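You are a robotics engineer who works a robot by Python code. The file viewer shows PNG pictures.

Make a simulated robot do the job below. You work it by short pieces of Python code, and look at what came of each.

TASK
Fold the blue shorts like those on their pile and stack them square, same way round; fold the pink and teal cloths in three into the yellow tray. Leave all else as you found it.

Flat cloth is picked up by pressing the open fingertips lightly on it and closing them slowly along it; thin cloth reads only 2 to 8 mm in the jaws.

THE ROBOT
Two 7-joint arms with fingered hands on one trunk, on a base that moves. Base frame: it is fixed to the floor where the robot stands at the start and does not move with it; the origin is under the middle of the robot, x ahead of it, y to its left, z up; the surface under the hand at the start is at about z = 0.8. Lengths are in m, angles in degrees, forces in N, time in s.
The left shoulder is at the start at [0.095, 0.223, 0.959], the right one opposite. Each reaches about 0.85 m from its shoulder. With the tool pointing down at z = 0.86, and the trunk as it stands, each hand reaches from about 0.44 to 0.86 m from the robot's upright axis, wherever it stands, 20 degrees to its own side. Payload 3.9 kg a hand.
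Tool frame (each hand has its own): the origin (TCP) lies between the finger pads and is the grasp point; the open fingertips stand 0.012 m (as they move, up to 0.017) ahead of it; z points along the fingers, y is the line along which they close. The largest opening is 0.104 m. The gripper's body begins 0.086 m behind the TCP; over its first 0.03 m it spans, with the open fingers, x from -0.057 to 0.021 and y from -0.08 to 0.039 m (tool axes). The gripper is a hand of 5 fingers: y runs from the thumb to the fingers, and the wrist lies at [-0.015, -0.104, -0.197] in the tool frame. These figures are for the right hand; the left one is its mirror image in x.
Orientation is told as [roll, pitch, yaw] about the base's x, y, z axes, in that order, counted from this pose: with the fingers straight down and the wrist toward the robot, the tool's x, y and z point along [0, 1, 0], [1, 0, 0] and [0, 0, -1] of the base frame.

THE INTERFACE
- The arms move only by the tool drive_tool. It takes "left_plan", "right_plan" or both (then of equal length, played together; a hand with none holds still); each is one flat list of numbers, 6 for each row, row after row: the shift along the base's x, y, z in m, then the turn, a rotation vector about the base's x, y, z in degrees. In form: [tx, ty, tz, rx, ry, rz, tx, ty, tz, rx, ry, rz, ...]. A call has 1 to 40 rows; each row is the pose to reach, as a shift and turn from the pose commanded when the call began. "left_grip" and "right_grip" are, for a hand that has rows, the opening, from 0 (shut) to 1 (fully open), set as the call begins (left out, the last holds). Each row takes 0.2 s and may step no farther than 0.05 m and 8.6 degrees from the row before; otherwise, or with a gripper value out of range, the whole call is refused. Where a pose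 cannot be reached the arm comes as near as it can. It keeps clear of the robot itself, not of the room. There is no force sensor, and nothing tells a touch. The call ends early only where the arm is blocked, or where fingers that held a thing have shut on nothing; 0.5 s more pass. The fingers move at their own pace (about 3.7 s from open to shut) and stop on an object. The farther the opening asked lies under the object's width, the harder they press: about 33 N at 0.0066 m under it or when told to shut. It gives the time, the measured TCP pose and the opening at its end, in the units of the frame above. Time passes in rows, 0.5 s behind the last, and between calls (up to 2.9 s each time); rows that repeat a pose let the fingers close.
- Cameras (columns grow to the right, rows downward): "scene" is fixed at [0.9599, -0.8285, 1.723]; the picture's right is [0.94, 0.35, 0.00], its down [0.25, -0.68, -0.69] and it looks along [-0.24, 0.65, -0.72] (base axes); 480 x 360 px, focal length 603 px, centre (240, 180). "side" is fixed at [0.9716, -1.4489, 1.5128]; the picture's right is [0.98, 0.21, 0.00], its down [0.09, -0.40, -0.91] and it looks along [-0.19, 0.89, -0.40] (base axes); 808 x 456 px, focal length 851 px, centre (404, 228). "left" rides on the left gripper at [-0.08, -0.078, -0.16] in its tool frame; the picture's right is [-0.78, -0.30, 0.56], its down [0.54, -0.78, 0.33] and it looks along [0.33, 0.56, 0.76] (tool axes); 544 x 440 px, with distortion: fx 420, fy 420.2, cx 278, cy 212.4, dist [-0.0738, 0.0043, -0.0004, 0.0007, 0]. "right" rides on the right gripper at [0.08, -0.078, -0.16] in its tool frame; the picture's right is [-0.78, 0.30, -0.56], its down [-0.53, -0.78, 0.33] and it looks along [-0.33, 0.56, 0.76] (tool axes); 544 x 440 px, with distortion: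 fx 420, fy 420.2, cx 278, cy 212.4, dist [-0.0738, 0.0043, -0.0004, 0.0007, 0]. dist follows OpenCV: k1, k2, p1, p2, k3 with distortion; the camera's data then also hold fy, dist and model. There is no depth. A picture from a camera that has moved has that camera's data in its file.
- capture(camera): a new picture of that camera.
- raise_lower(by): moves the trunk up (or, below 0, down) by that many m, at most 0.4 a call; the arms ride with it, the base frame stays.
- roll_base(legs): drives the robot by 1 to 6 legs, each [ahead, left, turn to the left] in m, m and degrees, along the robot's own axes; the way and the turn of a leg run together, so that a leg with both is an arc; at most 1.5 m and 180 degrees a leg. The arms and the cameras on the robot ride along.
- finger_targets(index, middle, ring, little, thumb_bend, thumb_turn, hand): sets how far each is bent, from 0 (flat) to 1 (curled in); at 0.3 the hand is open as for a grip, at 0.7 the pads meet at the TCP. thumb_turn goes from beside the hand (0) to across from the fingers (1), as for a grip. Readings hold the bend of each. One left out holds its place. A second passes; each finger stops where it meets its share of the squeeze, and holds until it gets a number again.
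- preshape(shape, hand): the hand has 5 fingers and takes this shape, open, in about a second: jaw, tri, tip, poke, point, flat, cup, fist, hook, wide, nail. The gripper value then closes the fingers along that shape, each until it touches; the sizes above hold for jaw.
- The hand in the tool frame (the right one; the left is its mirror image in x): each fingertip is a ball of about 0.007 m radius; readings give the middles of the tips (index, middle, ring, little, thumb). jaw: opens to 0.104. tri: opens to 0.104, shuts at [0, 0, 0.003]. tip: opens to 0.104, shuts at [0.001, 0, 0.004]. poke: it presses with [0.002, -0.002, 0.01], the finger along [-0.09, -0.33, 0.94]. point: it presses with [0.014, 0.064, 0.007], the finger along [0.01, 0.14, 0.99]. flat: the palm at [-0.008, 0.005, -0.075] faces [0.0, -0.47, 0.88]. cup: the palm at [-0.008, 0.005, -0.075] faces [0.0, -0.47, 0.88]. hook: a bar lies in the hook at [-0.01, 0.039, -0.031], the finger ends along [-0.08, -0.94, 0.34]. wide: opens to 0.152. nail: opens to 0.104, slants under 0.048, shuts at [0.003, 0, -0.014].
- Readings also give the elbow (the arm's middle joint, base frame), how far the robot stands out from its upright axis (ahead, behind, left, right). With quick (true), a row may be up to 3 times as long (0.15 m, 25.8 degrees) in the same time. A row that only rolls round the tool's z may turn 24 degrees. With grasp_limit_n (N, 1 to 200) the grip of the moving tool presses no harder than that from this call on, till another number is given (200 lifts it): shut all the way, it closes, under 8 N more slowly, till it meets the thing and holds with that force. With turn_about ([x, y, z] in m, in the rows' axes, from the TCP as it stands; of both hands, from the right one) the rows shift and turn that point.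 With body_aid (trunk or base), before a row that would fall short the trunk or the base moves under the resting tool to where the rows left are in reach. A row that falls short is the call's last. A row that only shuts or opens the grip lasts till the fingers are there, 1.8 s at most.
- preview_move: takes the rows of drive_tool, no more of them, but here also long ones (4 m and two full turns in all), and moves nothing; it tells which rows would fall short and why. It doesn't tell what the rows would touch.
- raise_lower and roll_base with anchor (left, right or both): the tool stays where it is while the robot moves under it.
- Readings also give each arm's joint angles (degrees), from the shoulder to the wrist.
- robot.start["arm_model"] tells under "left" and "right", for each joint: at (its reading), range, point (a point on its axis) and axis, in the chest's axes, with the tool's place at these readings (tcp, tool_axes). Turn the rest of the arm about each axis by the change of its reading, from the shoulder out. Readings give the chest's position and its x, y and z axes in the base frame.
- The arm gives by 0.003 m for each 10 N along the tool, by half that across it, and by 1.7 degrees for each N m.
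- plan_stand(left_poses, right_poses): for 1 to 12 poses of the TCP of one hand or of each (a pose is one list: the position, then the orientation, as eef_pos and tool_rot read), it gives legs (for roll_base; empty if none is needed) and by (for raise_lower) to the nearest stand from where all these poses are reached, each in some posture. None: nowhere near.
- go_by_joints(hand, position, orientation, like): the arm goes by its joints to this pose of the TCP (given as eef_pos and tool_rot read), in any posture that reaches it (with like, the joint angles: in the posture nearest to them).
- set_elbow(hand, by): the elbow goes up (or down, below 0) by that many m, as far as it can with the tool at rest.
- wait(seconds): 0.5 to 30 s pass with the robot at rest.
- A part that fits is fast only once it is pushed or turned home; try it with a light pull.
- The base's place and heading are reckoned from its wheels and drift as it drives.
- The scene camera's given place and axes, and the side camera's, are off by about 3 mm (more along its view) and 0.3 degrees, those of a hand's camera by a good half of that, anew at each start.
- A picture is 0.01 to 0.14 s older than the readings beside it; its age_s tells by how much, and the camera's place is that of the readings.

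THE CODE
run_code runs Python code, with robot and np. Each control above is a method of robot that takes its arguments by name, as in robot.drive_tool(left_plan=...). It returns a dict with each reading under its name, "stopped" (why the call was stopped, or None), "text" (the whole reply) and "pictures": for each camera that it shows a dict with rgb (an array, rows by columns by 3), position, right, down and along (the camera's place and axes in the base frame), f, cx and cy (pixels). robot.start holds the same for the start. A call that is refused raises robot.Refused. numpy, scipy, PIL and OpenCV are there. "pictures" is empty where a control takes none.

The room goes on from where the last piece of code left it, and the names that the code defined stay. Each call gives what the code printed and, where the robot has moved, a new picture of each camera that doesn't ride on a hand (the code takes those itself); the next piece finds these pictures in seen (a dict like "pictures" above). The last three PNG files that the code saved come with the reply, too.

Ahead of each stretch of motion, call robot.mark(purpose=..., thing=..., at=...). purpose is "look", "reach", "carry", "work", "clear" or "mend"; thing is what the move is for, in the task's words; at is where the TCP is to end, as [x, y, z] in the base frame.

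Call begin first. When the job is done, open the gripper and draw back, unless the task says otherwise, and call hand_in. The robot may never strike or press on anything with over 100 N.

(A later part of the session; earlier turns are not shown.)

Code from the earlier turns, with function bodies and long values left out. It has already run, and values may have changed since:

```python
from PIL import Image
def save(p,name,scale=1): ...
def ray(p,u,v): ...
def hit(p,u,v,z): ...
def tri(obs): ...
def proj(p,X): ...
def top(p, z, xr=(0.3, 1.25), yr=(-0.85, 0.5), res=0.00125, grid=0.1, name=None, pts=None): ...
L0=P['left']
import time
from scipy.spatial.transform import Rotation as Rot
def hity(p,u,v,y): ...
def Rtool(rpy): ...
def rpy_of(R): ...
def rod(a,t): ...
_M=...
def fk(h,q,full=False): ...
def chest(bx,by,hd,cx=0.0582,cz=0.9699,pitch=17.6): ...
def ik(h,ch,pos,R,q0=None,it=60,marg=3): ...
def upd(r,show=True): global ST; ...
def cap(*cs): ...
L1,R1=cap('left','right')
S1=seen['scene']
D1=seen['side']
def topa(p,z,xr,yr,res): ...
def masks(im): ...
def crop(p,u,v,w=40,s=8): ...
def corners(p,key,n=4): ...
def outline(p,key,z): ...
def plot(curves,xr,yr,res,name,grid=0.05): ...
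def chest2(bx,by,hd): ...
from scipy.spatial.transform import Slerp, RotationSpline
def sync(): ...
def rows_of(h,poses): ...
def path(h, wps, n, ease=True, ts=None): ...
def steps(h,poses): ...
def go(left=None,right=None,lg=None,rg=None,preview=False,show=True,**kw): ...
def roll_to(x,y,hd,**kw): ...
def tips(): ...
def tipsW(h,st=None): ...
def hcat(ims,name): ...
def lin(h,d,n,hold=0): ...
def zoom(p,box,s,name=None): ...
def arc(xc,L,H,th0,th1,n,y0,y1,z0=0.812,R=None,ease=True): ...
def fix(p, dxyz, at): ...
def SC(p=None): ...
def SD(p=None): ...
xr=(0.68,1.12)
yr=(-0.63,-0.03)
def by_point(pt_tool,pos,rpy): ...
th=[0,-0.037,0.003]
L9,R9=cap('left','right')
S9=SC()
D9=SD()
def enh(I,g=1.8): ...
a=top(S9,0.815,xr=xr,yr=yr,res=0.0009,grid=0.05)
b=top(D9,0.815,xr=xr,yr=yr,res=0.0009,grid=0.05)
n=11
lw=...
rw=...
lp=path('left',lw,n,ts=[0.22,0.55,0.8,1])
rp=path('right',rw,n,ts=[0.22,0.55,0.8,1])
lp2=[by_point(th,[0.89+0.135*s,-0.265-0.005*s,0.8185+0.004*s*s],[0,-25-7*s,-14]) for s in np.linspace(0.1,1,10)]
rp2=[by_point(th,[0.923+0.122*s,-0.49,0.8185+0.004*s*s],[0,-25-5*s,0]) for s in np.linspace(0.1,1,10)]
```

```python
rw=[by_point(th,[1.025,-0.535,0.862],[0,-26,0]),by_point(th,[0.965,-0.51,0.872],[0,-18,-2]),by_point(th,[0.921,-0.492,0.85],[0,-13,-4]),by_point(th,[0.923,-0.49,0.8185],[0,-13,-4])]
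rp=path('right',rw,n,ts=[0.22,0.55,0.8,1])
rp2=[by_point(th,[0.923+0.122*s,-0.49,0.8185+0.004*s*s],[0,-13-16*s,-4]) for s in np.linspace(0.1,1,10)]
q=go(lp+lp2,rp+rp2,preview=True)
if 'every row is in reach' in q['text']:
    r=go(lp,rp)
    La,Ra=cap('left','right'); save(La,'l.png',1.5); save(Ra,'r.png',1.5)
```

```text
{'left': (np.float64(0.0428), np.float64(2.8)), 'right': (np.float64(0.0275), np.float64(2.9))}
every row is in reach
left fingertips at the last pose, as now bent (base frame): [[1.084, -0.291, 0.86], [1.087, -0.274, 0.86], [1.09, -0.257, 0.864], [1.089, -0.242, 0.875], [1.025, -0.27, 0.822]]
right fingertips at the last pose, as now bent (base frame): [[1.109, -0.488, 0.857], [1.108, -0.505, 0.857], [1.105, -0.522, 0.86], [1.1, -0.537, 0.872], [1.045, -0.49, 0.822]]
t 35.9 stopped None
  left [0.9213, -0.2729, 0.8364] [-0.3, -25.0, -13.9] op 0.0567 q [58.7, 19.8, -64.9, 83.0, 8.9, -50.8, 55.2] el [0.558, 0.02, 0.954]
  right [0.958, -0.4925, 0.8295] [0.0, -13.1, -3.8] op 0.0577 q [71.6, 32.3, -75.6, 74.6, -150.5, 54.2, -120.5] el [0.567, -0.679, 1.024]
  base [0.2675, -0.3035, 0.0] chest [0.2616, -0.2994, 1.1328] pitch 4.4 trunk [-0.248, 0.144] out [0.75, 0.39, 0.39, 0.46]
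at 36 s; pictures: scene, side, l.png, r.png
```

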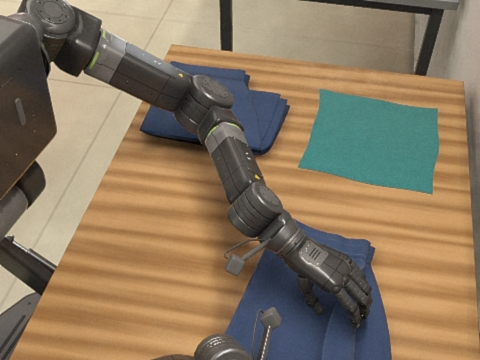

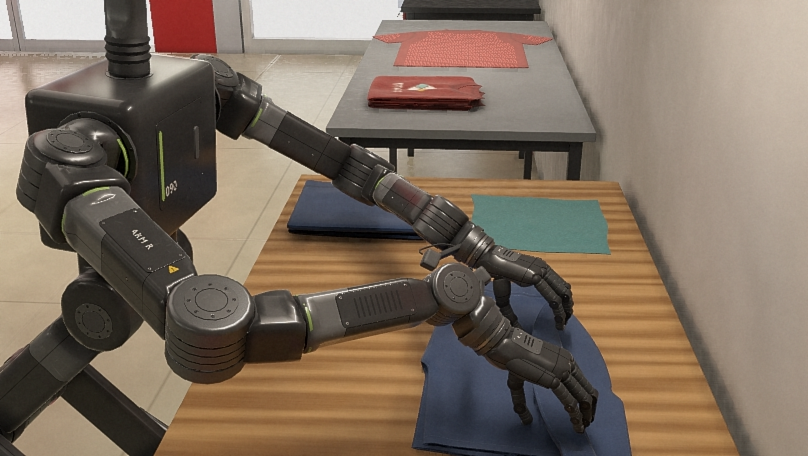

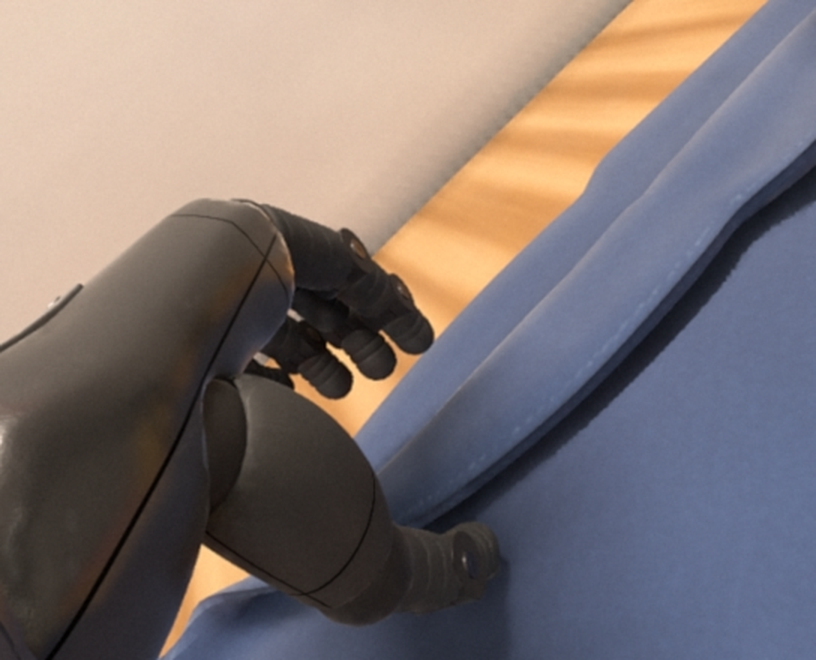

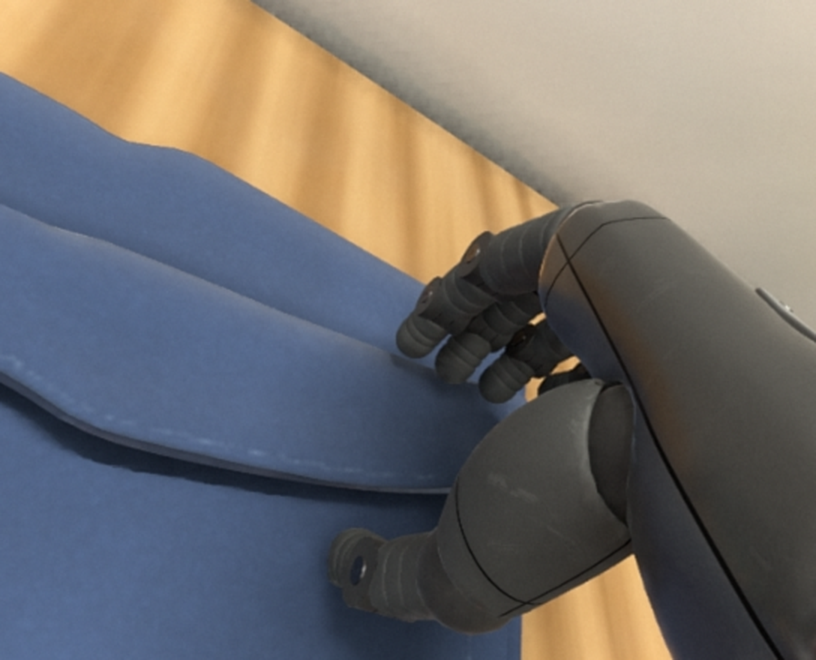

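```python
r=go(lp2,rp2)
Lb,Rb=cap('left','right'); save(Lb,'l.png',1.5); save(Rb,'r.png',1.5)
```

```text
t 39.3 stopped None
  left [1.0542, -0.2774, 0.8443] [0.2, -31.8, -14.3] op 0.0567 q [70.2, 2.3, -65.3, 36.2, 11.9, -21.4, 49.1] el [0.601, -0.079, 1.004]
  right [1.0755, -0.492, 0.8427] [0.0, -28.7, -3.9] op 0.0577 q [76.1, 15.7, -81.3, 38.2, -163.7, 28.3, -111.7] el [0.606, -0.59, 1.033]
  base [0.2675, -0.3035, 0.0] chest [0.2625, -0.2994, 1.1327] pitch 4.5 trunk [-0.248, 0.144] out [0.86, 0.39, 0.3, 0.36]
at 39 s; pictures: scene, side, l.png, r.png
```

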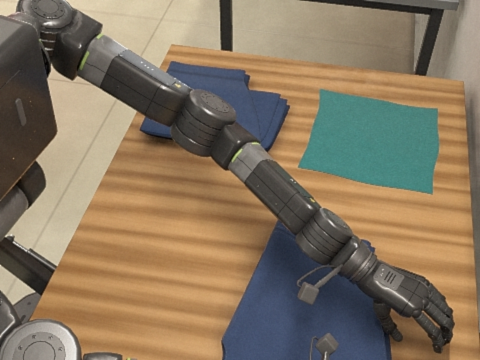

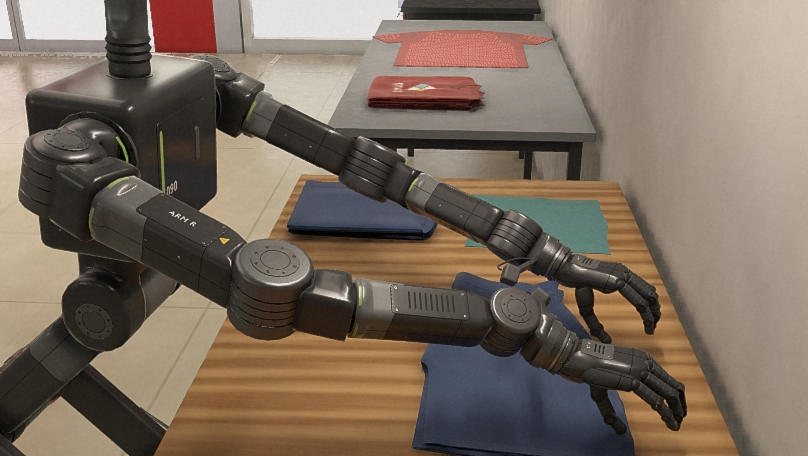

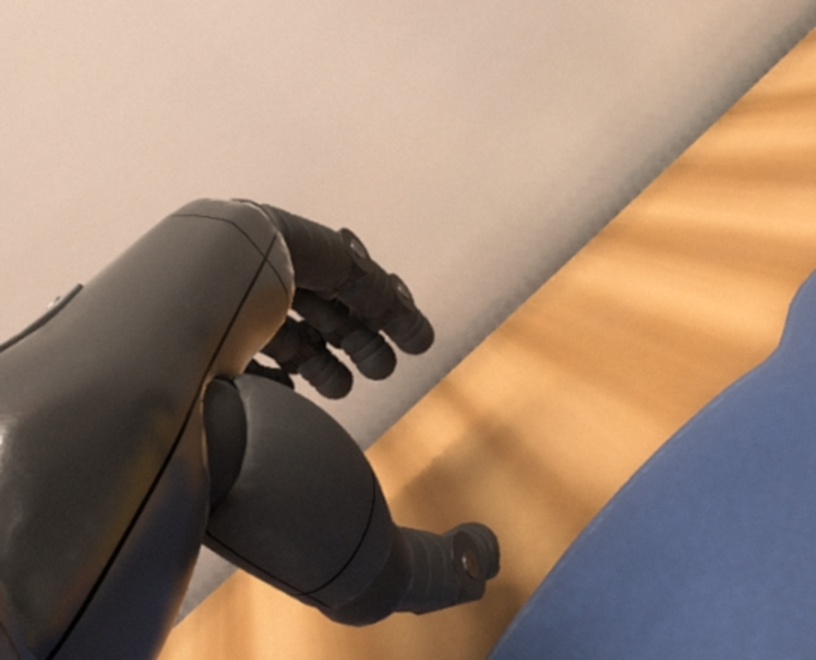

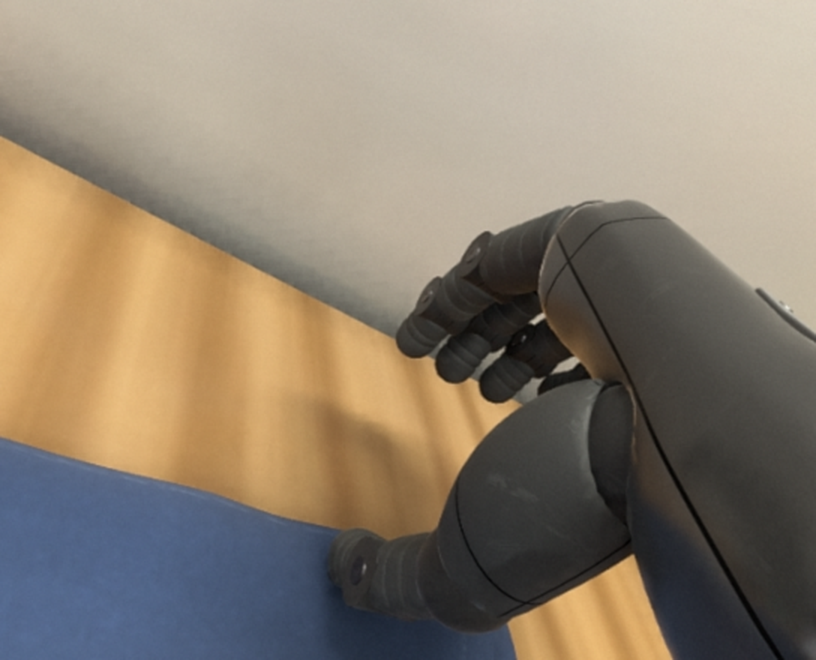

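```python
Sb=SC(); Db=SD()
a=top(Lb,0.812,xr=xr,yr=yr,res=0.0009,grid=0.05); b=top(Rb,0.812,xr=xr,yr=yr,res=0.0009,grid=0.05)
hcat([a,b],'a.png')
enh(zoom(Db,(400,250,700,456),4)).save('b.png')
a=top(Sb,0.812,xr=xr,yr=yr,res=0.0009,grid=0.05); b=top(Db,0.812,xr=xr,yr=yr,res=0.0009,grid=0.05)
hcat([enh(a),enh(b)],'c.png')
```

```text
at 39 s; pictures: a.png, b.png, c.png
```

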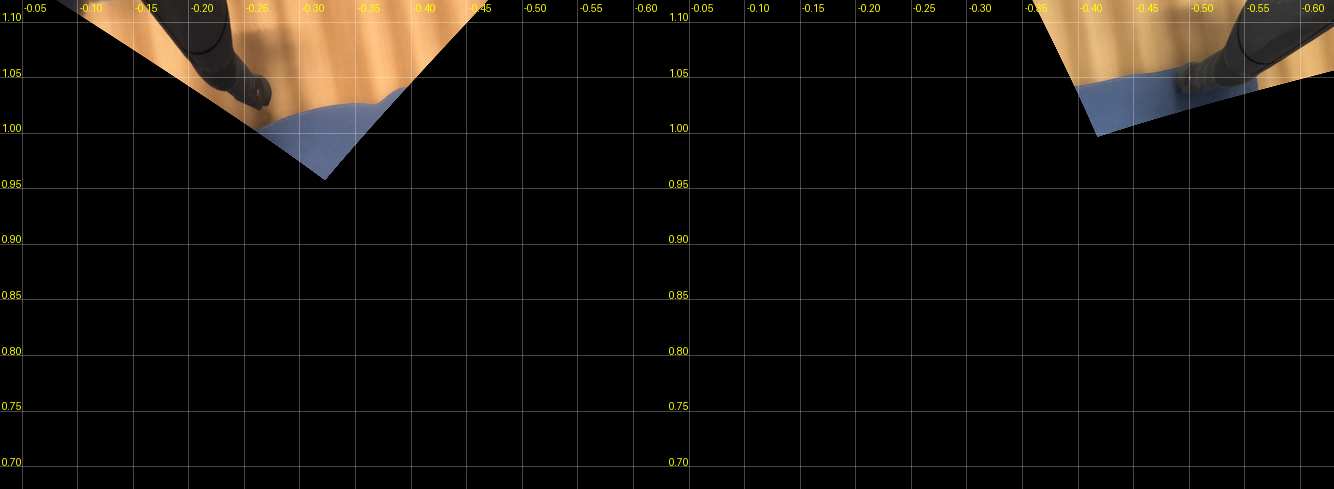

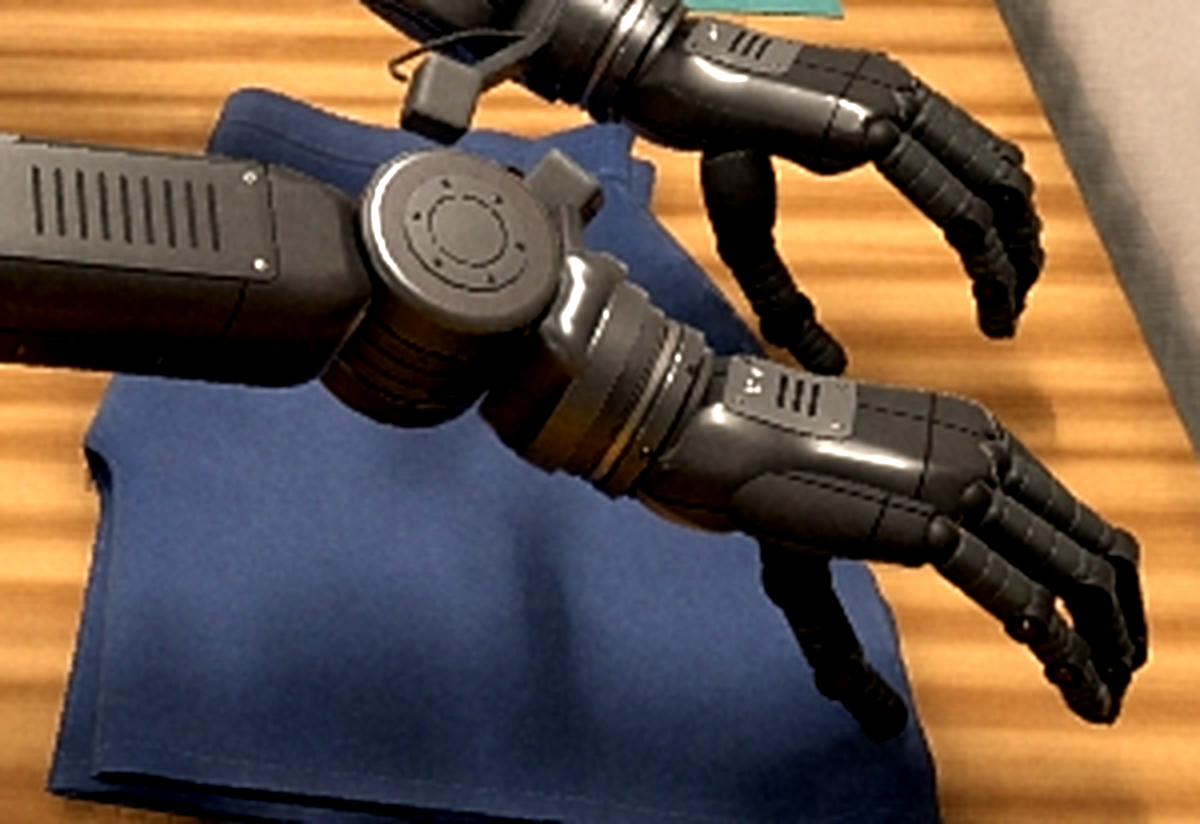

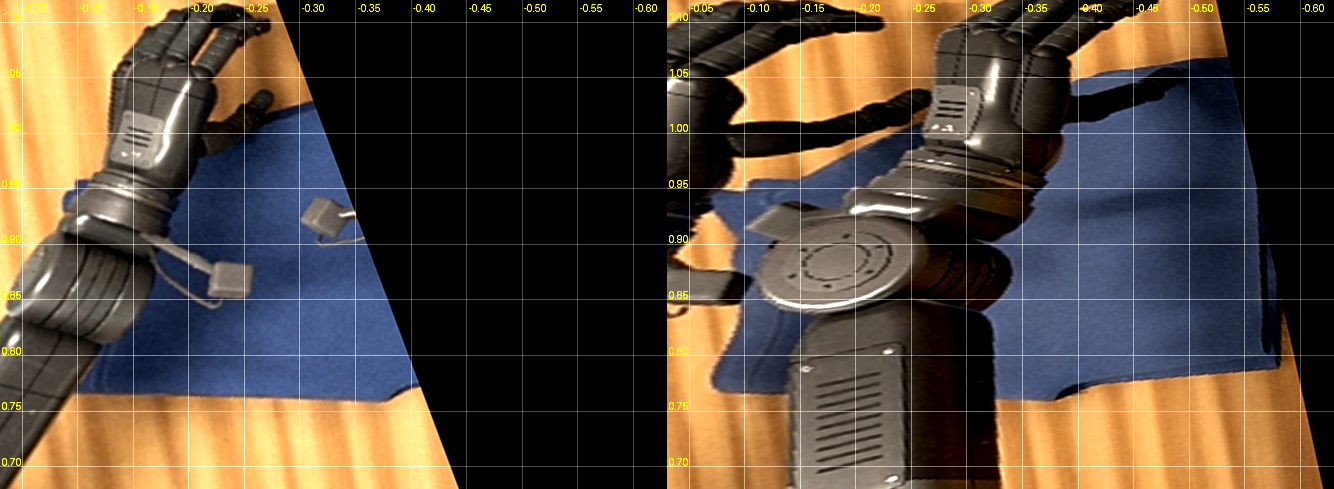

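```python
a=enh(zoom(S1,(0,120,130,360),4),2.2); b=enh(zoom(D1,(0,216,220,456),4),2.2); hcat([a,b],'a.png')
S1c=SC(S1); D1c=SD(D1)
a=enh(zoom(S1,(130,50,300,165),7)); a.save('b.png')
enh(zoom(D1,(275,170,455,250),7)).save('c.png')
```

```text
at 39 s; pictures: a.png, b.png, c.png
```

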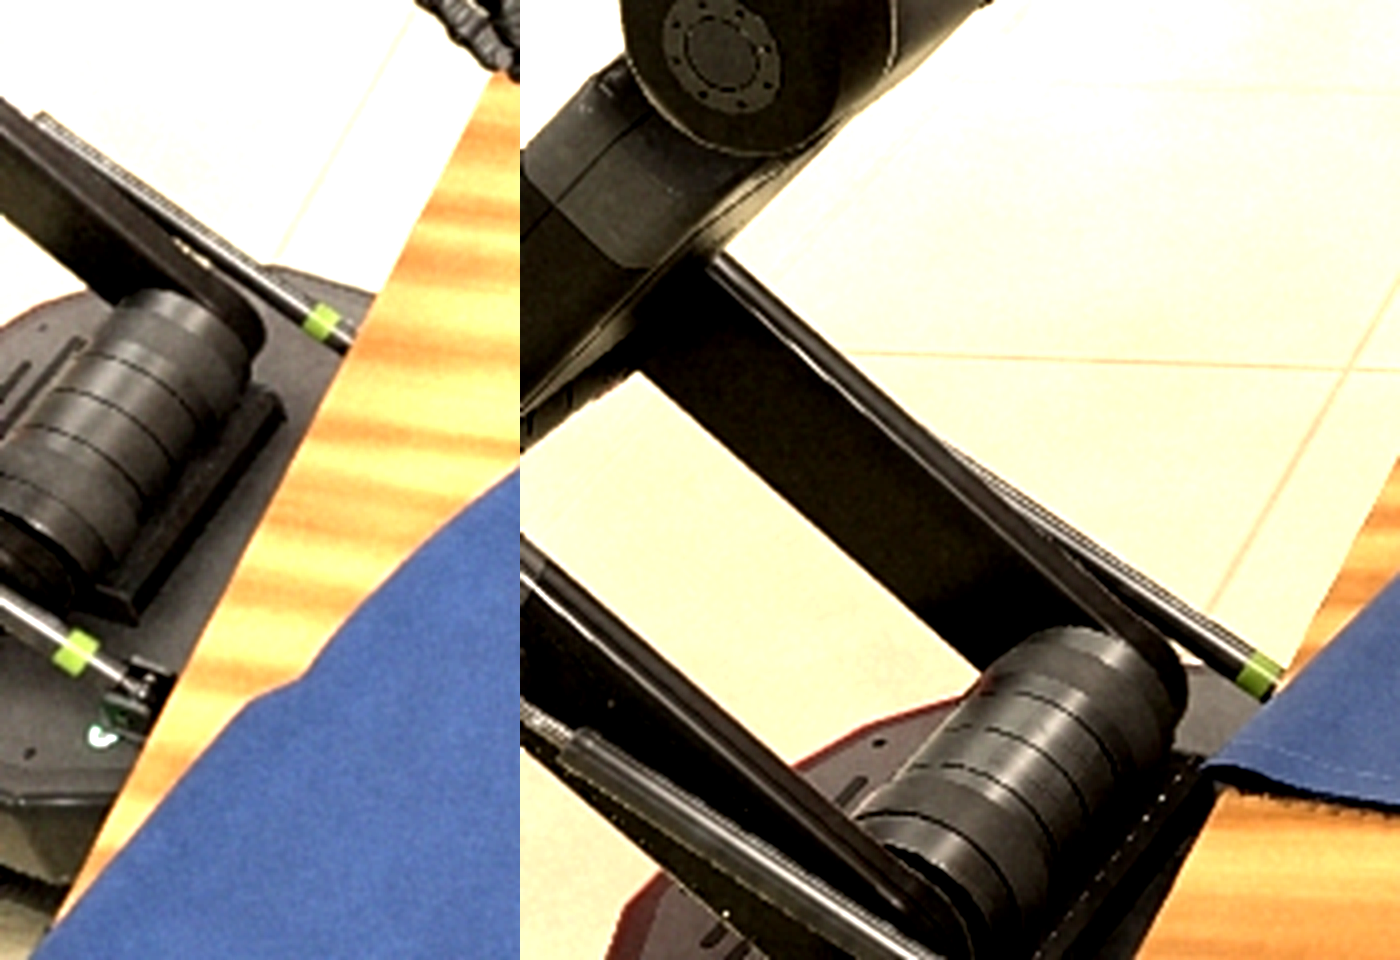

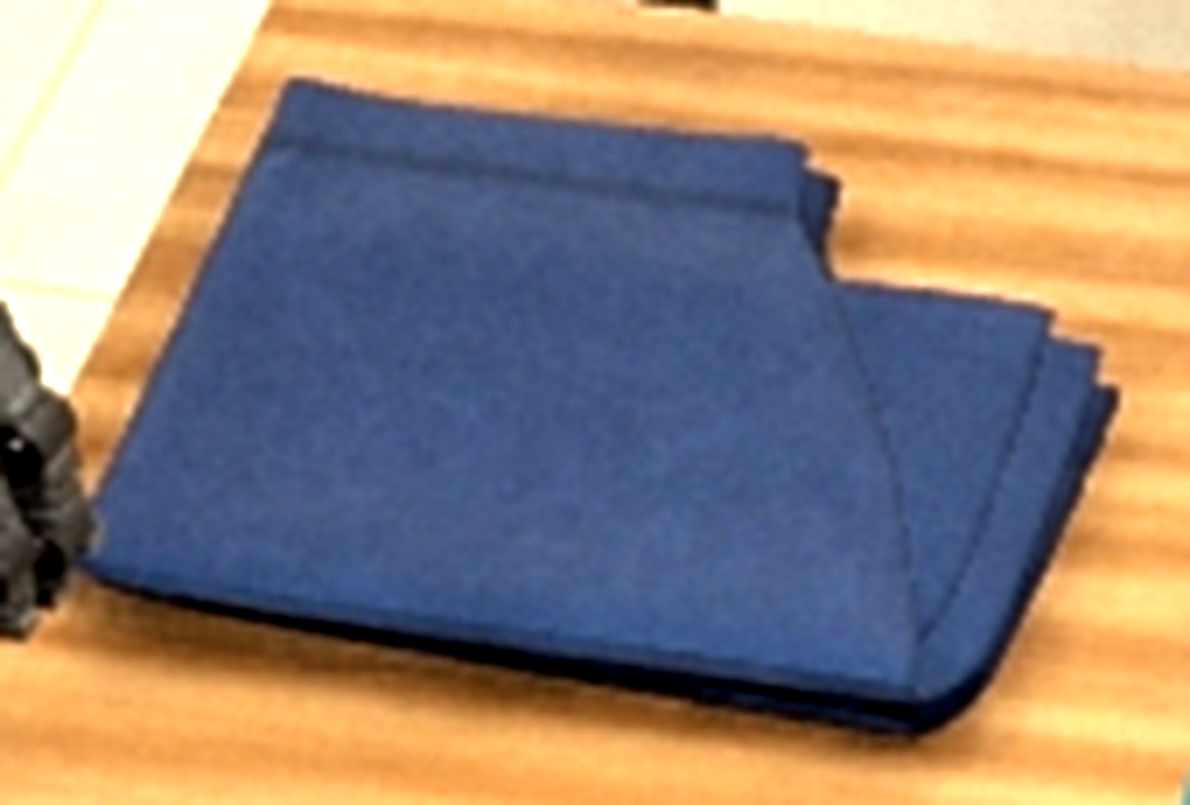

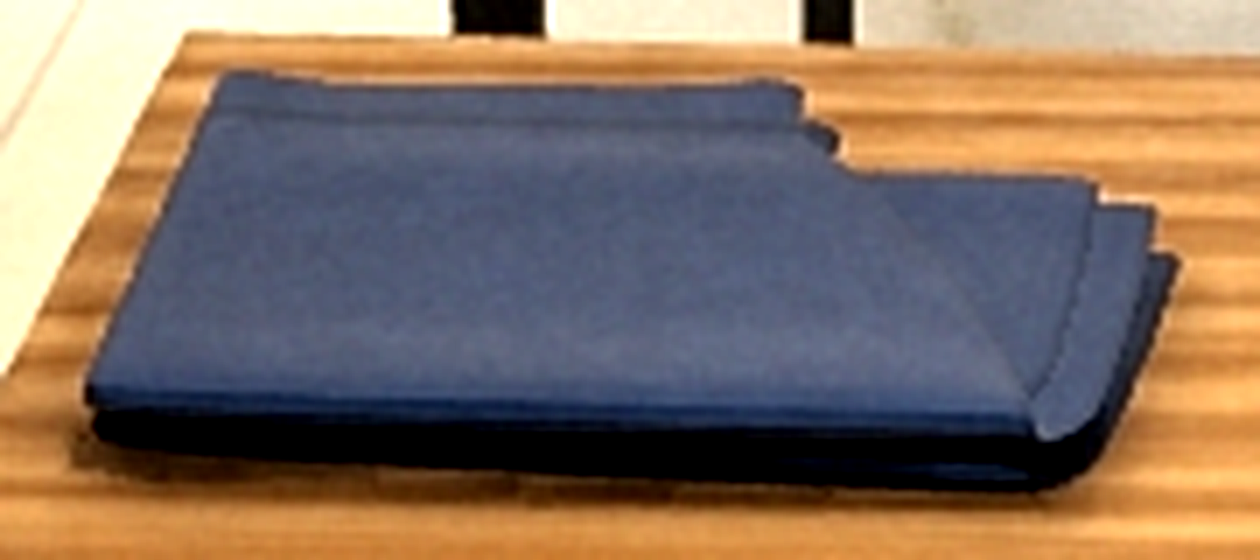

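```python
s=lambda u,v:(S1c,130+u/7,50+v/7); d=lambda u,v:(D1c,275+u/7,170+v/7)
print('waist near',tri([s(290,77),d(222,72)]))
print('waist far',tri([s(806,143),d(802,85),(L0,447/1.5,508/1.5),(L1,552/1.5,526/1.5)]))
print('hem1',tri([s(1053,312),d(1100,183),(L0,461/1.5,304/1.5),(L1,558/1.5,372/1.5)]))
print('hem2',tri([s(1100,346),d(1156,207),(L0,466/1.5,270/1.5),(L1,559/1.5,346/1.5)]))
print('fold far',tri([s(915,685),d(1030,412),(L0,755/1.5,63/1.5),(L1,785/1.5,204/1.5)]))
print('fold near',tri([s(80,560),d(88,385)]))
print('lower hem',tri([s(1118,388),d(1182,257)]),'lower waist',tri([s(838,178),d(838,132)]))
print('table corner',hit(S1c,430/2.5,112/2.5,0.8),hit(D1c,275+188/7,170+33/7,0.8))
print('edge',hit(S1c,40/4,120+955/4,0.8),hit(D1c,(1140-520)/4,216+958/4,0.8))
for z in [0.22,0.27]:
    print(z,[hit(S1c,u/4,120+v/4,z)[:2].round(3) for u,v in [(0,330),(50,298),(275,265),(375,292),(5,800),(105,800)]])
    print(z,[hit(D1c,(u-520)/4,216+v/4,z)[:2].round(3) for u,v in [(620,910),(665,868),(795,765),(860,728),(980,680)]])
print('screw',tri([(S1c,43/4,120+328/4),(D1c,(879-520)/4,216+743/4)]))
# grey table legs for the leg inset
print(hit(D1c,340,145,0.72),hit(D1c,326,129,0.8),hit(D1c,596,133,0.8))
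```

```text
waist near (array([0.357 , 0.2921, 0.8246]), [0.0002, 0.0002])
waist far (array([0.5502, 0.3104, 0.8313]), [0.0023, 0.0031, 0.0006, 0.0044])
hem1 (array([0.6554, 0.2624, 0.8227]), [0.0006, 0.0005, 0.0002, 0.0005])
hem2 (array([0.6751, 0.2524, 0.8205]), [0.001, 0.0008, 0.0005, 0.0003])
fold far (array([0.6724, 0.0674, 0.8289]), [0.0006, 0.0004, 0.0003, 0.0003])
fold near (array([0.4056, 0.0292, 0.8287]), [0.0014, 0.0014])
lower hem (array([0.6821, 0.2565, 0.802 ]), [0.001, 0.001]) lower waist (array([0.5551, 0.3273, 0.8068]), [0.0009, 0.0009])
table corner [0.3112 0.3897 0.8   ] [0.3111 0.3885 0.8   ]
edge [ 0.4428 -0.5229  0.8   ] [ 0.4644 -0.6514  0.8   ]
0.22 [array([-0.244,  0.127]), array([-0.226,  0.172]), array([-0.07,  0.27]), array([0.025, 0.273]), array([ 0.025, -0.241]), array([ 0.091, -0.216])]
0.22 [array([-0.274, -0.028]), array([-0.272,  0.013]), array([-0.254,  0.125]), array([-0.236,  0.17 ]), array([-0.188,  0.236])]
0.27 [array([-0.204,  0.095]), array([-0.187,  0.138]), array([-0.036,  0.234]), array([0.056, 0.236]), array([ 0.056, -0.26 ]), array([ 0.12 , -0.236])]
0.27 [array([-0.226, -0.083]), array([-0.224, -0.043]), array([-0.207,  0.064]), array([-0.189,  0.107]), array([-0.143,  0.171])]
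screw (array([-0.1896,  0.1231,  0.2481]), [0.0005, 0.0005])
[0.2653 0.8612 0.72  ] [0.2573 0.7579 0.8   ] [1.0015 0.8802 0.8   ]
at 39 s; pictures: none, as the robot has not moved
```

```python
for nm,(u,v),ys in [('waist front',(192,262),[-0.3,-0.25]),('waist low',(180,292),[-0.3,-0.25]),('joint low front',(140,335),[-0.39,-0.3]),('joint centre',(93,318),[-0.39]),('chest low front',(216,192),[-0.18]),('chest low near',(150,245),[-0.42])]:
    print(nm,[hity(Db,u,v,y).round(3) for y in ys])
def edge_x(y): return 0.3112+(0.389-y)*0.1455
def edge_d(x,y): return (edge_x(y)-x)*0.9896
def follow(h,ch,poses,q0):
    q=np.array(q0,float); out=[]; worst=0
    for p,R in poses:
        q,e,el=ik(h,ch,p,R,q,it=40,marg=6); out.append((q,e,el)); worst=max(worst,e)
    return worst,out
def interp(a,b,n):
    sl=Slerp([0,1],Rot.from_matrix(np.array([a[1],b[1]])))
    return [(np.array(a[0])*(1-s)+np.array(b[0])*s,sl(s).as_matrix()) for s in np.linspace(0,1,n+1)[1:]]
qL=np.array([61.7,35.7,-59.4,93.5,36.4,-75.5,49.3]); qR=np.array([77.3,31.7,-74.2,61.1,-125.7,56.6,-145.8])
near=np.array([0.805,-0.364,0.818]); far=np.array([1.0,-0.364,0.818])
def test(h,b,p,yaw,q0):
    ch=chest2(*b); p0,R0_=fk(h,q0); a=(ch[1]@p0+ch[0],ch[1]@R0_)
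    ps=interp(a,(p,Rtool([0,0,yaw])),5)+[(p+[0,0,0.15],Rtool([0,0,yaw])),(p+[0,0,0.31],Rtool([0,0,yaw]))]
    w,o=follow(h,ch,ps,q0); return round(w,3),o[4][0].round(0),o[-1][0].round(0)
for nm,bs,lp_,ly,rp_,ry in [('c1',[(0.30,-0.5,35),(0.30,-0.55,45),(0.31,-0.6,40)],near,70,far,80),('c2',[(0.28,-0.33,-25),(0.28,-0.35,-35),(0.27,-0.25,-30),(0.28,-0.3,-20)],far,-80,near,80),('c3',[(0.29,-0.45,25),(0.29,-0.42,35),(0.3,-0.5,30)],near,-80,far,80),('c4',[(0.27,-0.2,-35),(0.26,-0.15,-45)],far,-80,near,-70)]:
    for b in bs: print(nm,b,'edge %.3f'%edge_d(b[0],b[1]),'L',*test('left',b,lp_,ly,qL),'R',*test('right',b,rp_,ry,qR))
```

```text
waist front [array([ 0.361, -0.3  ,  0.9  ]), array([ 0.334, -0.25 ,  0.873])]
waist low [array([ 0.333, -0.3  ,  0.841]), array([ 0.305, -0.25 ,  0.811])]
joint low front [array([ 0.303, -0.39 ,  0.806]), array([ 0.246, -0.3  ,  0.746])]
joint centre [array([ 0.223, -0.39 ,  0.828])]
chest low front [array([ 0.357, -0.18 ,  0.976])]
chest low near [array([ 0.36 , -0.42 ,  0.985])]
c1 (0.3, -0.5, 35) edge 0.139 L 0.04 [  71.  -17.  -81.   62.   28. -103.  109.] [ 116.  -17.  -80.   60.   70. -109.  104.] R 0.12 [ 108.   39. -141.   79.  -95.   10. -166.] [ 131.   51. -115.   81.  -86.   53. -166.]
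c1 (0.3, -0.55, 45) edge 0.146 L 0.077 [ 71. -17. -81.  62.  27. -98. 105.] [129. -17. -99.  56.  93. -90. 103.] R 0.098 [ 109.   47. -141.   80.  -94.   12. -166.] [ 121.   59.  -98.   82.  -94.   63. -166.]
c1 (0.31, -0.6, 40) edge 0.144 L 0.014 [ 78. -17. -90.  55.  39. -94. 103.] [ 117.  -17.  -84.   49.   69. -105.   92.] R 0.108 [ 102.   40. -126.   71.  -98.   20. -166.] [ 117.   46.  -95.   73.  -93.   60. -166.]
c2 (0.28, -0.33, -25) edge 0.134 L 0.004 [ 74.  26. -54.  31.  90. -68. -62.] [111.  16. -57.   8.  87. -92. -59.] R 0.079 [ 105.  -12. -141.   63. -158.  -30. -105.] [ 134.  -16. -141.   46. -158.  -68.  -76.]
c2 (0.28, -0.35, -35) edge 0.137 L 0.0 [ 64.  49. -52.  54.  95. -65. -53.] [102.  43. -53.  43.  89. -96. -43.] R 0.143 [ 104.  -17. -141.   61. -158.  -35. -108.] [ 141.  -17. -141.   61. -143.  -58.  -91.]
c2 (0.27, -0.25, -30) edge 0.133 L 0.011 [ 78.  19. -53.  18.  88. -65. -63.] [110.  15. -56.   8.  85. -87. -54.] R 0.099 [ 103.   -9. -141.   59. -158.  -36. -112.] [ 129.  -14. -141.   39. -158.  -74.  -82.]
c2 (0.28, -0.3, -20) edge 0.130 L 0.02 [ 82.   8. -53.   8.  89. -65. -72.] [109.   9. -56.   8.  87. -86. -57.] R 0.055 [ 106.   -2. -141.   69. -158.  -28. -109.] [ 135.   -5. -141.   56. -158.  -64.  -80.]
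c3 (0.29, -0.45, 25) edge 0.142 L 0.0 [ 73.  -5. -69.  49.  90. -72. -60.] [105. -11. -57.  36. 101. -94. -50.] R 0.12 [ 106.   30. -141.   75.  -96.    6. -166.] [ 124.   41. -109.   81.  -90.   49. -166.]
c3 (0.29, -0.42, 35) edge 0.137 L 0.029 [ 83. -17. -97.  41. 120. -58. -66.] [118. -17. -95.  37. 144. -75. -58.] R 0.127 [ 110.   50. -141.   85. -103.   10. -166.] [ 141.   59. -125.   89.  -87.   52. -166.]
c3 (0.3, -0.5, 30) edge 0.139 L 0.0 [ 74.  -7. -69.  44.  93. -75. -68.] [106. -14. -57.  29. 103. -97. -58.] R 0.132 [ 107.   31. -141.   75.  -93.    8. -166.] [ 118.   47.  -97.   78.  -94.   58. -166.]
c4 (0.27, -0.2, -35) edge 0.126 L 0.01 [ 77.  22. -53.  21.  87. -63. -58.] [110.  16. -56.   8.  83. -85. -51.] R 0.05 [  81.  -17.  -93.   54. -136.   93.  -68.] [125. -17. -99.  50. -92.  97. -78.]
c4 (0.26, -0.15, -45) edge 0.128 L 0.006 [ 74.  32. -52.  29.  86. -61. -51.] [111.  23. -56.   8.  80. -85. -49.] R 0.089 [  76.  -17.  -88.   54. -144.   88.  -77.] [ 125.  -17. -101.   52.  -91.   85.  -82.]
at 39 s; pictures: none, as the robot has not moved
```

```python
import itertools
def margin(h,q):
    rg=_M[h]['rg']; return np.minimum(q-rg[:,0],rg[:,1]-q).min()
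SEEDS={'left':[[65,30,-60,80,36,-75,49],[65,30,-60,80,80,-70,-50],[65,30,-60,80,10,-100,110]],
       'right':[[75,30,-70,80,-125,60,-140],[75,30,-70,80,54,-60,34],[75,30,-70,80,90,-70,-50],[75,30,-70,80,-140,90,-70]]}
def best(h,b,poses):
    ch=chest2(*b); res=[]
    for sd in SEEDS[h]:
        q,e,el=ik(h,ch,poses[0][0],poses[0][1],sd,it=40,marg=8)
        if e>0.002: res.append((e,None)); continue
        w,o=follow(h,ch,poses,q); res.append((w,o))
    res.sort(key=lambda x:x[0]); return res[0]
def pickposes(p,yaw): return [(p+[0,0,dz],Rtool([0,0,yaw])) for dz in (0,0.15,0.29)]
t0=time.time()
for nm,hds,lp_,ly,rp_,ry in [('c1',[25,35,45],near,70,far,80),('c2',[-20,-30,-40],far,-78,near,78),('c3',[15,25,35],near,-78,far,78),('c4',[-25,-35,-45],far,-80,near,-70)]:
    for hd in hds:
        for by in np.arange(-0.7,0.01,0.1):
            b=(edge_x(by)-0.14,by,hd)
            wl,ol=best('left',b,pickposes(lp_,ly))
            if wl>0.002: continue
            wr,orr=best('right',b,pickposes(rp_,ry))
            if wr>0.002: continue
            print(nm,np.round(b,2),'L',ol[0][0].round(0),ol[-1][0].round(0),'R',orr[0][0].round(0),orr[-1][0].round(0))
print(time.time()-t0)
```

```text
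c1 [ 0.32 -0.6  35.  ] L [  74.  -10.  -82.   63.   31. -101.  103.] [ 114.  -12.  -84.   57.   68. -109.   96.] R [ 77.  20. -65.  32.  90. -57. -43.] [108.  11. -64.  12.  90. -82. -42.]
c2 [  0.29  -0.4  -20.  ] L [ 74.  27. -54.  33.  92. -70. -64.] [107.  20. -56.  15.  89. -93. -59.] R [ 73. -12. -75.  49.  88. -63. -47.] [104. -17. -61.  40.  99. -85. -38.]
c3 [ 0.29 -0.4  25.  ] L [ 71. -11. -66.  47.  83. -71. -55.] [101. -17. -53.  38.  93. -91. -45.] R [ 75.  30. -63.  38.  97. -63. -56.] [105.  24. -64.  26.  95. -88. -48.]
c3 [ 0.32 -0.6  35.  ] L [ 75.  -6. -63.  35.  92. -81. -80.] [ 106.  -13.  -55.   19.  100. -102.  -71.] R [ 76.  21. -65.  35.  88. -56. -40.] [107.  14. -64.  19.  89. -81. -37.]
3.923203468322754
at 39 s; pictures: none, as the robot has not moved
```

```python
def score(h,b,poses,sd):
    ch=chest2(*b); q,e,el=ik(h,ch,poses[0][0],poses[0][1],sd,it=50,marg=4)
    w,o=follow(h,ch,poses,q)
    return w,min(margin(h,x[0]) for x in o),o
sL=[74,27,-54,33,92,-70,-64]; sR=[73,-12,-75,49,88,-63,-47]
near=np.array([0.805,-0.364,0.818]); far=np.array([0.998,-0.364,0.818])
out=[]
for hd in [-12,-16,-20,-24]:
    for by in [-0.3,-0.35,-0.4,-0.45]:
        b=(edge_x(by)-0.135,by,hd)
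        wl,ml,ol=score('left',b,pickposes(far,-76),sL); wr,mr,orr=score('right',b,pickposes(near,76),sR)
        print(np.round(b,3),'L %.3f %.0f'%(wl,ml),'R %.3f %.0f'%(wr,mr),ol[0][0].round(0),orr[0][0].round(0))
# lay-down on the pile
ang=np.radians(8.5); ex=np.array([np.cos(ang),np.sin(ang),0]); ey=np.array([-np.sin(ang),np.cos(ang),0])
F0=np.array([0.403,0.027,0])
def placeposes(d,yaw):
    o=[]
    for s,z,t in [(0.32,1.12,0),(0.27,1.07,0),(0.17,0.98,10),(0.04,0.855,30)]:
        o.append((F0+ex*d+ey*s+[0,0,z],rod(ex,np.radians(t))@Rtool([0,0,yaw+8.5])))
    return o
for b in [(0.1,0.0,0),(0.15,0.0,0),(0.1,0.05,-10),(0.15,0.05,-10),(0.1,0.1,-20),(0.15,0.05,-20),(0.05,0.1,-10),(0.05,0.05,-20),(0.1,0.0,-20)]:
    wl,ml,ol=score('left',b,placeposes(0.238,-76),sL); wr,mr,orr=score('right',b,placeposes(0.045,76),sR)
    print(b,'leg %.2f'%np.hypot(b[0]-0.36,b[1]-0.35),'L %.3f %.0f'%(wl,ml),'R %.3f %.0f'%(wr,mr),ol[0][0].round(0),ol[-1][0].round(0),orr[0][0].round(0),orr[-1][0].round(0))
```

```text
[  0.276  -0.3   -12.   ] L 0.033 6 R 0.000 28 [ 82.   0. -60.   8.  93. -59. -68.] [ 72.  13. -72.  66.  89. -64. -44.]
[  0.284  -0.35  -12.   ] L 0.021 6 R 0.000 26 [ 82.   4. -56.   8.  91. -64. -72.] [ 72.   8. -74.  66.  86. -62. -38.]
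[  0.291  -0.4   -12.   ] L 0.012 6 R 0.000 20 [ 82.   9. -55.   8.  92. -69. -75.] [ 73.   2. -76.  64.  84. -60. -34.]
[  0.298  -0.45  -12.   ] L 0.005 6 R 0.000 13 [ 77.  20. -55.  25.  92. -71. -70.] [ 73.  -5. -77.  61.  82. -58. -30.]
[  0.276  -0.3   -16.   ] L 0.023 6 R 0.000 25 [ 82.   4. -58.   8.  91. -61. -68.] [ 73.   6. -72.  61.  90. -65. -47.]
[  0.284  -0.35  -16.   ] L 0.011 6 R 0.000 20 [ 82.   8. -55.   8.  91. -66. -72.] [ 73.   2. -74.  61.  88. -63. -42.]
[  0.291  -0.4   -16.   ] L 0.002 6 R 0.000 14 [ 75.  21. -55.  29.  91. -69. -64.] [ 73.  -4. -76.  59.  85. -61. -38.]
[  0.298  -0.45  -16.   ] L 0.000 21 R 0.000 7 [ 72.  29. -54.  37.  92. -70. -64.] [ 73. -11. -77.  55.  83. -59. -34.]
[  0.276  -0.3   -20.   ] L 0.013 6 R 0.000 18 [ 82.   8. -55.   8.  90. -64. -68.] [ 73.  -0. -72.  54.  91. -66. -51.]
[  0.284  -0.35  -20.   ] L 0.002 6 R 0.000 14 [ 75.  22. -56.  30.  90. -66. -60.] [ 73.  -5. -74.  54.  88. -64. -46.]
[  0.291  -0.4   -20.   ] L 0.000 23 R 0.000 8 [ 72.  30. -55.  40.  91. -68. -58.] [ 73. -10. -76.  53.  86. -62. -42.]
[  0.298  -0.45  -20.   ] L 0.000 20 R 0.005 6 [ 69.  37. -53.  46.  93. -69. -60.] [ 73. -17. -77.  48.  85. -60. -39.]
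[  0.276  -0.3   -24.   ] L 0.003 6 R 0.000 11 [ 76.  20. -56.  27.  89. -64. -58.] [ 74.  -7. -72.  47.  92. -67. -56.]
[  0.284  -0.35  -24.   ] L 0.000 25 R 0.000 7 [ 72.  30. -55.  41.  90. -66. -54.] [ 74. -11. -74.  47.  89. -65. -51.]
[  0.291  -0.4   -24.   ] L 0.000 22 R 0.004 6 [ 68.  38. -53.  48.  91. -67. -55.] [ 73. -17. -76.  46.  88. -63. -47.]
[  0.298  -0.45  -24.   ] L 0.000 19 R 0.025 6 [ 65.  45. -51.  53.  94. -68. -57.] [ 83. -17. -99.  51. 108. -46. -39.]
(0.1, 0.0, 0) leg 0.44 L 0.000 9 R 0.060 6 [  92.   57.  -46.   70.  104. -106.  -46.] [ 78.  22. -74.  79.  69. -87. -16.] [124. -17. -87.  70. 108. -49.  15.] [  98.   29. -126.  114.   63.    9.   22.]
(0.15, 0.0, 0) leg 0.41 L 0.000 10 R 0.054 6 [  87.   65.  -42.   83.  110. -105.  -40.] [ 76.  26. -73.  93.  68. -90.  -8.] [139. -17. -97.  79. 125. -36.  16.] [  86.   36. -114.  123.   30.   -5.   47.]
(0.1, 0.05, -10) leg 0.40 L 0.000 14 R 0.054 6 [  85.   71.  -40.   86.  109. -101.  -35.] [ 76.  29. -71.  86.  67. -90.  -7.] [129. -17. -88.  76. 116. -45.   8.] [ 72.  33. -92. 108. 119. -28. -50.]
(0.15, 0.05, -10) leg 0.37 L 0.000 16 R 0.051 6 [ 79.  80. -37.  97. 116. -99. -31.] [ 73.  32. -70.  98.  66. -93.   1.] [143. -17. -94.  83. 132. -34.   8.] [ 103.   25. -132.  118.   60.   15.   23.]
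(0.1, 0.1, -20) leg 0.36 L 0.000 20 R 0.049 6 [ 76.  86. -35.  98. 115. -95. -28.] [ 72.  34. -67.  91.  65. -93.   1.] [132. -17. -87.  81. 125. -42.  -1.] [ 71.  28. -89. 100. 128. -39. -62.]
(0.15, 0.05, -20) leg 0.37 L 0.000 17 R 0.070 6 [ 67. 105. -35. 101. 128. -89. -38.] [ 62.  43. -58. 108.  63. -98.   4.] [148. -17. -93.  90. 143. -24.  -4.] [ 73.  26. -96. 110. 117. -27. -49.]
(0.05, 0.1, -10) leg 0.40 L 0.000 15 R 0.015 6 [  89.   60.  -45.   79.  103. -100.  -33.] [ 80.  16. -74.  65.  68. -86. -14.] [131. -17. -95.  69. 135. -50. -11.] [ 73.  36. -89.  97. 134. -37. -66.]
(0.05, 0.05, -20) leg 0.43 L 0.000 12 R 0.099 6 [  80.   80.  -36.   80.  108. -103.  -39.] [ 72.  38. -64.  84.  66. -90. -11.] [134. -17. -96.  78. 133. -29.  -7.] [ 72.  16. -88.  87. 129. -41. -62.]
(0.1, 0.0, -20) leg 0.44 L 0.000 15 R 0.127 6 [  69.   94.  -31.   84.  119. -100.  -45.] [ 63.  49. -57. 100.  66. -94.  -7.] [139. -17. -94.  85. 128. -20.   5.] [ 71.  14. -92.  97. 116. -31. -48.]
at 39 s; pictures: none, as the robot has not moved
```

```python
for hd in [-5,0,5,10,15]:
  for bx in [-0.02,0.03,0.08]:
    for by in [0.0,0.06,0.12]:
        b=(bx,by,hd)
        wl,ml,ol=score('left',b,placeposes(0.238,-76),sL)
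        if wl>0.002: continue
        wr,mr,orr=score('right',b,placeposes(0.045,76),sR)
        if wr>0.002: continue
        print(b,'leg %.2f'%np.hypot(b[0]-0.36,b[1]-0.35),'L %.3f %.0f'%(wl,ml),'R %.3f %.0f'%(wr,mr),ol[0][0].round(0),ol[-1][0].round(0),orr[0][0].round(0),orr[-1][0].round(0))
```

```text
(0.03, 0.12, -5) leg 0.40 L 0.000 16 R 0.000 7 [ 93.  48. -49.  70.  99. -99. -36.] [ 84.   1. -76.  44.  70. -82. -23.] [103. -16. -63.  70.  91. -79.  -1.] [ 49.  37. -55.  97. 111. -56. -54.]
(0.08, 0.12, -5) leg 0.36 L 0.000 17 R 0.000 8 [ 89.  55. -46.  84. 103. -98. -28.] [ 81.   9. -77.  65.  68. -85. -11.] [103. -15. -63.  81.  89. -79.   9.] [ 47.  43. -58. 109. 109. -49. -51.]
(0.03, 0.06, 0) leg 0.44 L 0.000 13 R 0.000 4 [  97.   43.  -50.   57.   98. -102.  -47.] [ 84.   3. -76.  46.  70. -82. -28.] [111. -19. -74.  60. 100. -70.  -2.] [ 59.  40. -72. 101. 115. -39. -51.]
(0.03, 0.12, 0) leg 0.40 L 0.000 13 R 0.000 12 [ 95.  40. -51.  64.  98. -98. -39.] [ 86. -10. -77.  31.  71. -80. -30.] [102. -11. -64.  75.  90. -79.   3.] [ 47.  44. -54. 102. 112. -52. -54.]
(0.08, 0.06, 0) leg 0.40 L 0.000 13 R 0.000 4 [  92.   51.  -47.   73.  103. -102.  -39.] [ 81.  11. -76.  66.  69. -85. -16.] [108. -19. -68.  71.  92. -74.   9.] [ 57.  45. -73. 112. 107. -34. -43.]
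(0.08, 0.12, 0) leg 0.36 L 0.000 17 R 0.000 13 [ 91.  47. -48.  79. 102. -98. -31.] [ 83.   1. -78.  57.  69. -84. -15.] [102. -10. -63.  85.  88. -80.  13.] [ 45.  51. -57. 113. 111. -45. -51.]
(0.03, 0.06, 5) leg 0.44 L 0.000 13 R 0.000 8 [  99.   34.  -52.   49.   97. -102.  -51.] [ 85.  -8. -77.  33.  72. -80. -35.] [104. -15. -65.  65.  87. -78.   3.] [ 49.  44. -59. 106. 106. -42. -45.]
(0.08, 0.06, 5) leg 0.40 L 0.000 14 R 0.000 8 [  94.   43.  -49.   67.  101. -101.  -42.] [ 82.   3. -78.  59.  70. -84. -20.] [104. -15. -64.  75.  85. -78.  13.] [ 50.  50. -66. 116. 102. -34. -39.]
(0.08, 0.12, 5) leg 0.36 L 0.000 16 R 0.000 18 [ 93.  40. -50.  74. 101. -98. -33.] [ 84.  -7. -80.  48.  71. -82. -20.] [102.  -5. -63.  89.  87. -80.  16.] [ 42.  58. -57. 117. 114. -39. -52.]
(0.03, 0.0, 10) leg 0.48 L 0.000 10 R 0.000 4 [ 108.   21.  -56.   15.   93. -105.  -73.] [ 85.  -8. -76.  31.  72. -80. -42.] [112. -19. -76.  52.  99. -69.   0.] [ 65.  46. -82. 108. 110. -24. -40.]
(0.08, 0.0, 10) leg 0.45 L 0.000 10 R 0.000 4 [  98.   36.  -51.   50.   99. -105.  -55.] [ 82.   4. -77.  58.  71. -84. -27.] [110. -19. -71.  63.  90. -72.  11.] [ 69.  48. -90. 118.  93. -17. -22.]
(0.08, 0.06, 10) leg 0.40 L 0.000 14 R 0.000 13 [  96.   35.  -51.   61.  100. -101.  -45.] [ 83.  -5. -79.  51.  71. -82. -25.] [104. -10. -65.  79.  84. -79.  17.] [ 49.  57. -67. 120. 103. -29. -39.]
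(0.08, 0.12, 10) leg 0.36 L 0.000 6 R 0.000 19 [ 95.  32. -51.  68. 100. -98. -37.] [ 85. -17. -81.  38.  72. -80. -26.] [102.  -0. -64.  93.  87. -81.  20.] [ 39.  66. -57. 121. 118. -34. -55.]
(0.08, 0.0, 15) leg 0.45 L 0.000 10 R 0.000 8 [ 101.   27.  -53.   41.   98. -105.  -60.] [ 83.  -4. -78.  50.  72. -82. -32.] [105. -15. -66.  68.  83. -78.  15.] [ 58.  54. -78. 122.  84. -20. -16.]
(0.08, 0.06, 15) leg 0.40 L 0.000 9 R 0.000 19 [  98.   27.  -52.   53.   99. -101.  -49.] [ 84. -14. -80.  41.  72. -81. -31.] [103.  -4. -65.  84.  84. -80.  20.] [ 48.  64. -69. 124. 105. -23. -39.]
at 39 s; pictures: none, as the robot has not moved
```

```python
robot.mark(purpose='reach',thing='blue shorts',at=[0.805,-0.364,0.82])
n=11
lp=path('left',[([1.035,-0.272,0.89],[0,-24,-20]),([0.91,-0.26,0.96],[0,0,-60])],n,ts=[0.25,1])
rp=path('right',[([1.05,-0.495,0.89],[0,-24,-4]),([0.86,-0.53,1.0],[0,-15,0])],n,ts=[0.25,1])
q=go(lp,rp,preview=True)
if 'every row is in reach' in q['text']:
    r=go(lp,rp,lg=0.62,rg=0.62)
    Lc,Rc=cap('left','right'); save(Lc,'l.png',1.5); save(Rc,'r.png',1.5)
    print(ik('right',chest2(0.2675,-0.299,0),[0.79,-0.46,0.97],Rtool([0,0,70]),sR))
```

```text
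{'left': (np.float64(0.022), np.float64(7.2)), 'right': (np.float64(0.0341), np.float64(1.9))}
every row is in reach
left fingertips at the last pose, as now bent (base frame): [[0.922, -0.294, 0.956], [0.937, -0.285, 0.956], [0.952, -0.277, 0.96], [0.966, -0.271, 0.972], [0.891, -0.228, 0.957]]
right fingertips at the last pose, as now bent (base frame): [[0.895, -0.524, 1.005], [0.895, -0.541, 1.005], [0.894, -0.558, 1.009], [0.893, -0.573, 1.021], [0.824, -0.53, 0.987]]
t 42.8 stopped None
  left [0.9095, -0.2603, 0.96] [-0.1, -0.1, -59.9] op 0.0633 q [88.2, 16.3, -69.7, 55.4, 89.5, -67.5, -25.1] el [0.616, 0.0, 1.103]
  right [0.8589, -0.5302, 0.9997] [0.0, -15.2, -0.2] op 0.0637 q [90.1, 53.6, -78.3, 107.4, -133.5, 68.4, -120.7] el [0.511, -0.773, 1.119]
  base [0.2675, -0.3035, 0.0] chest [0.2616, -0.2999, 1.1328] pitch 4.4 trunk [-0.248, 0.144] out [0.71, 0.39, 0.37, 0.55]
(array([ 80.285 ,  44.6611, -62.2447,  90.1067,  96.9974, -74.7849, -28.1871]), np.float64(6.426353353110226e-05), array([ 0.5383, -0.7398,  1.0794]))
at 43 s; pictures: scene, side, l.png, r.png
```

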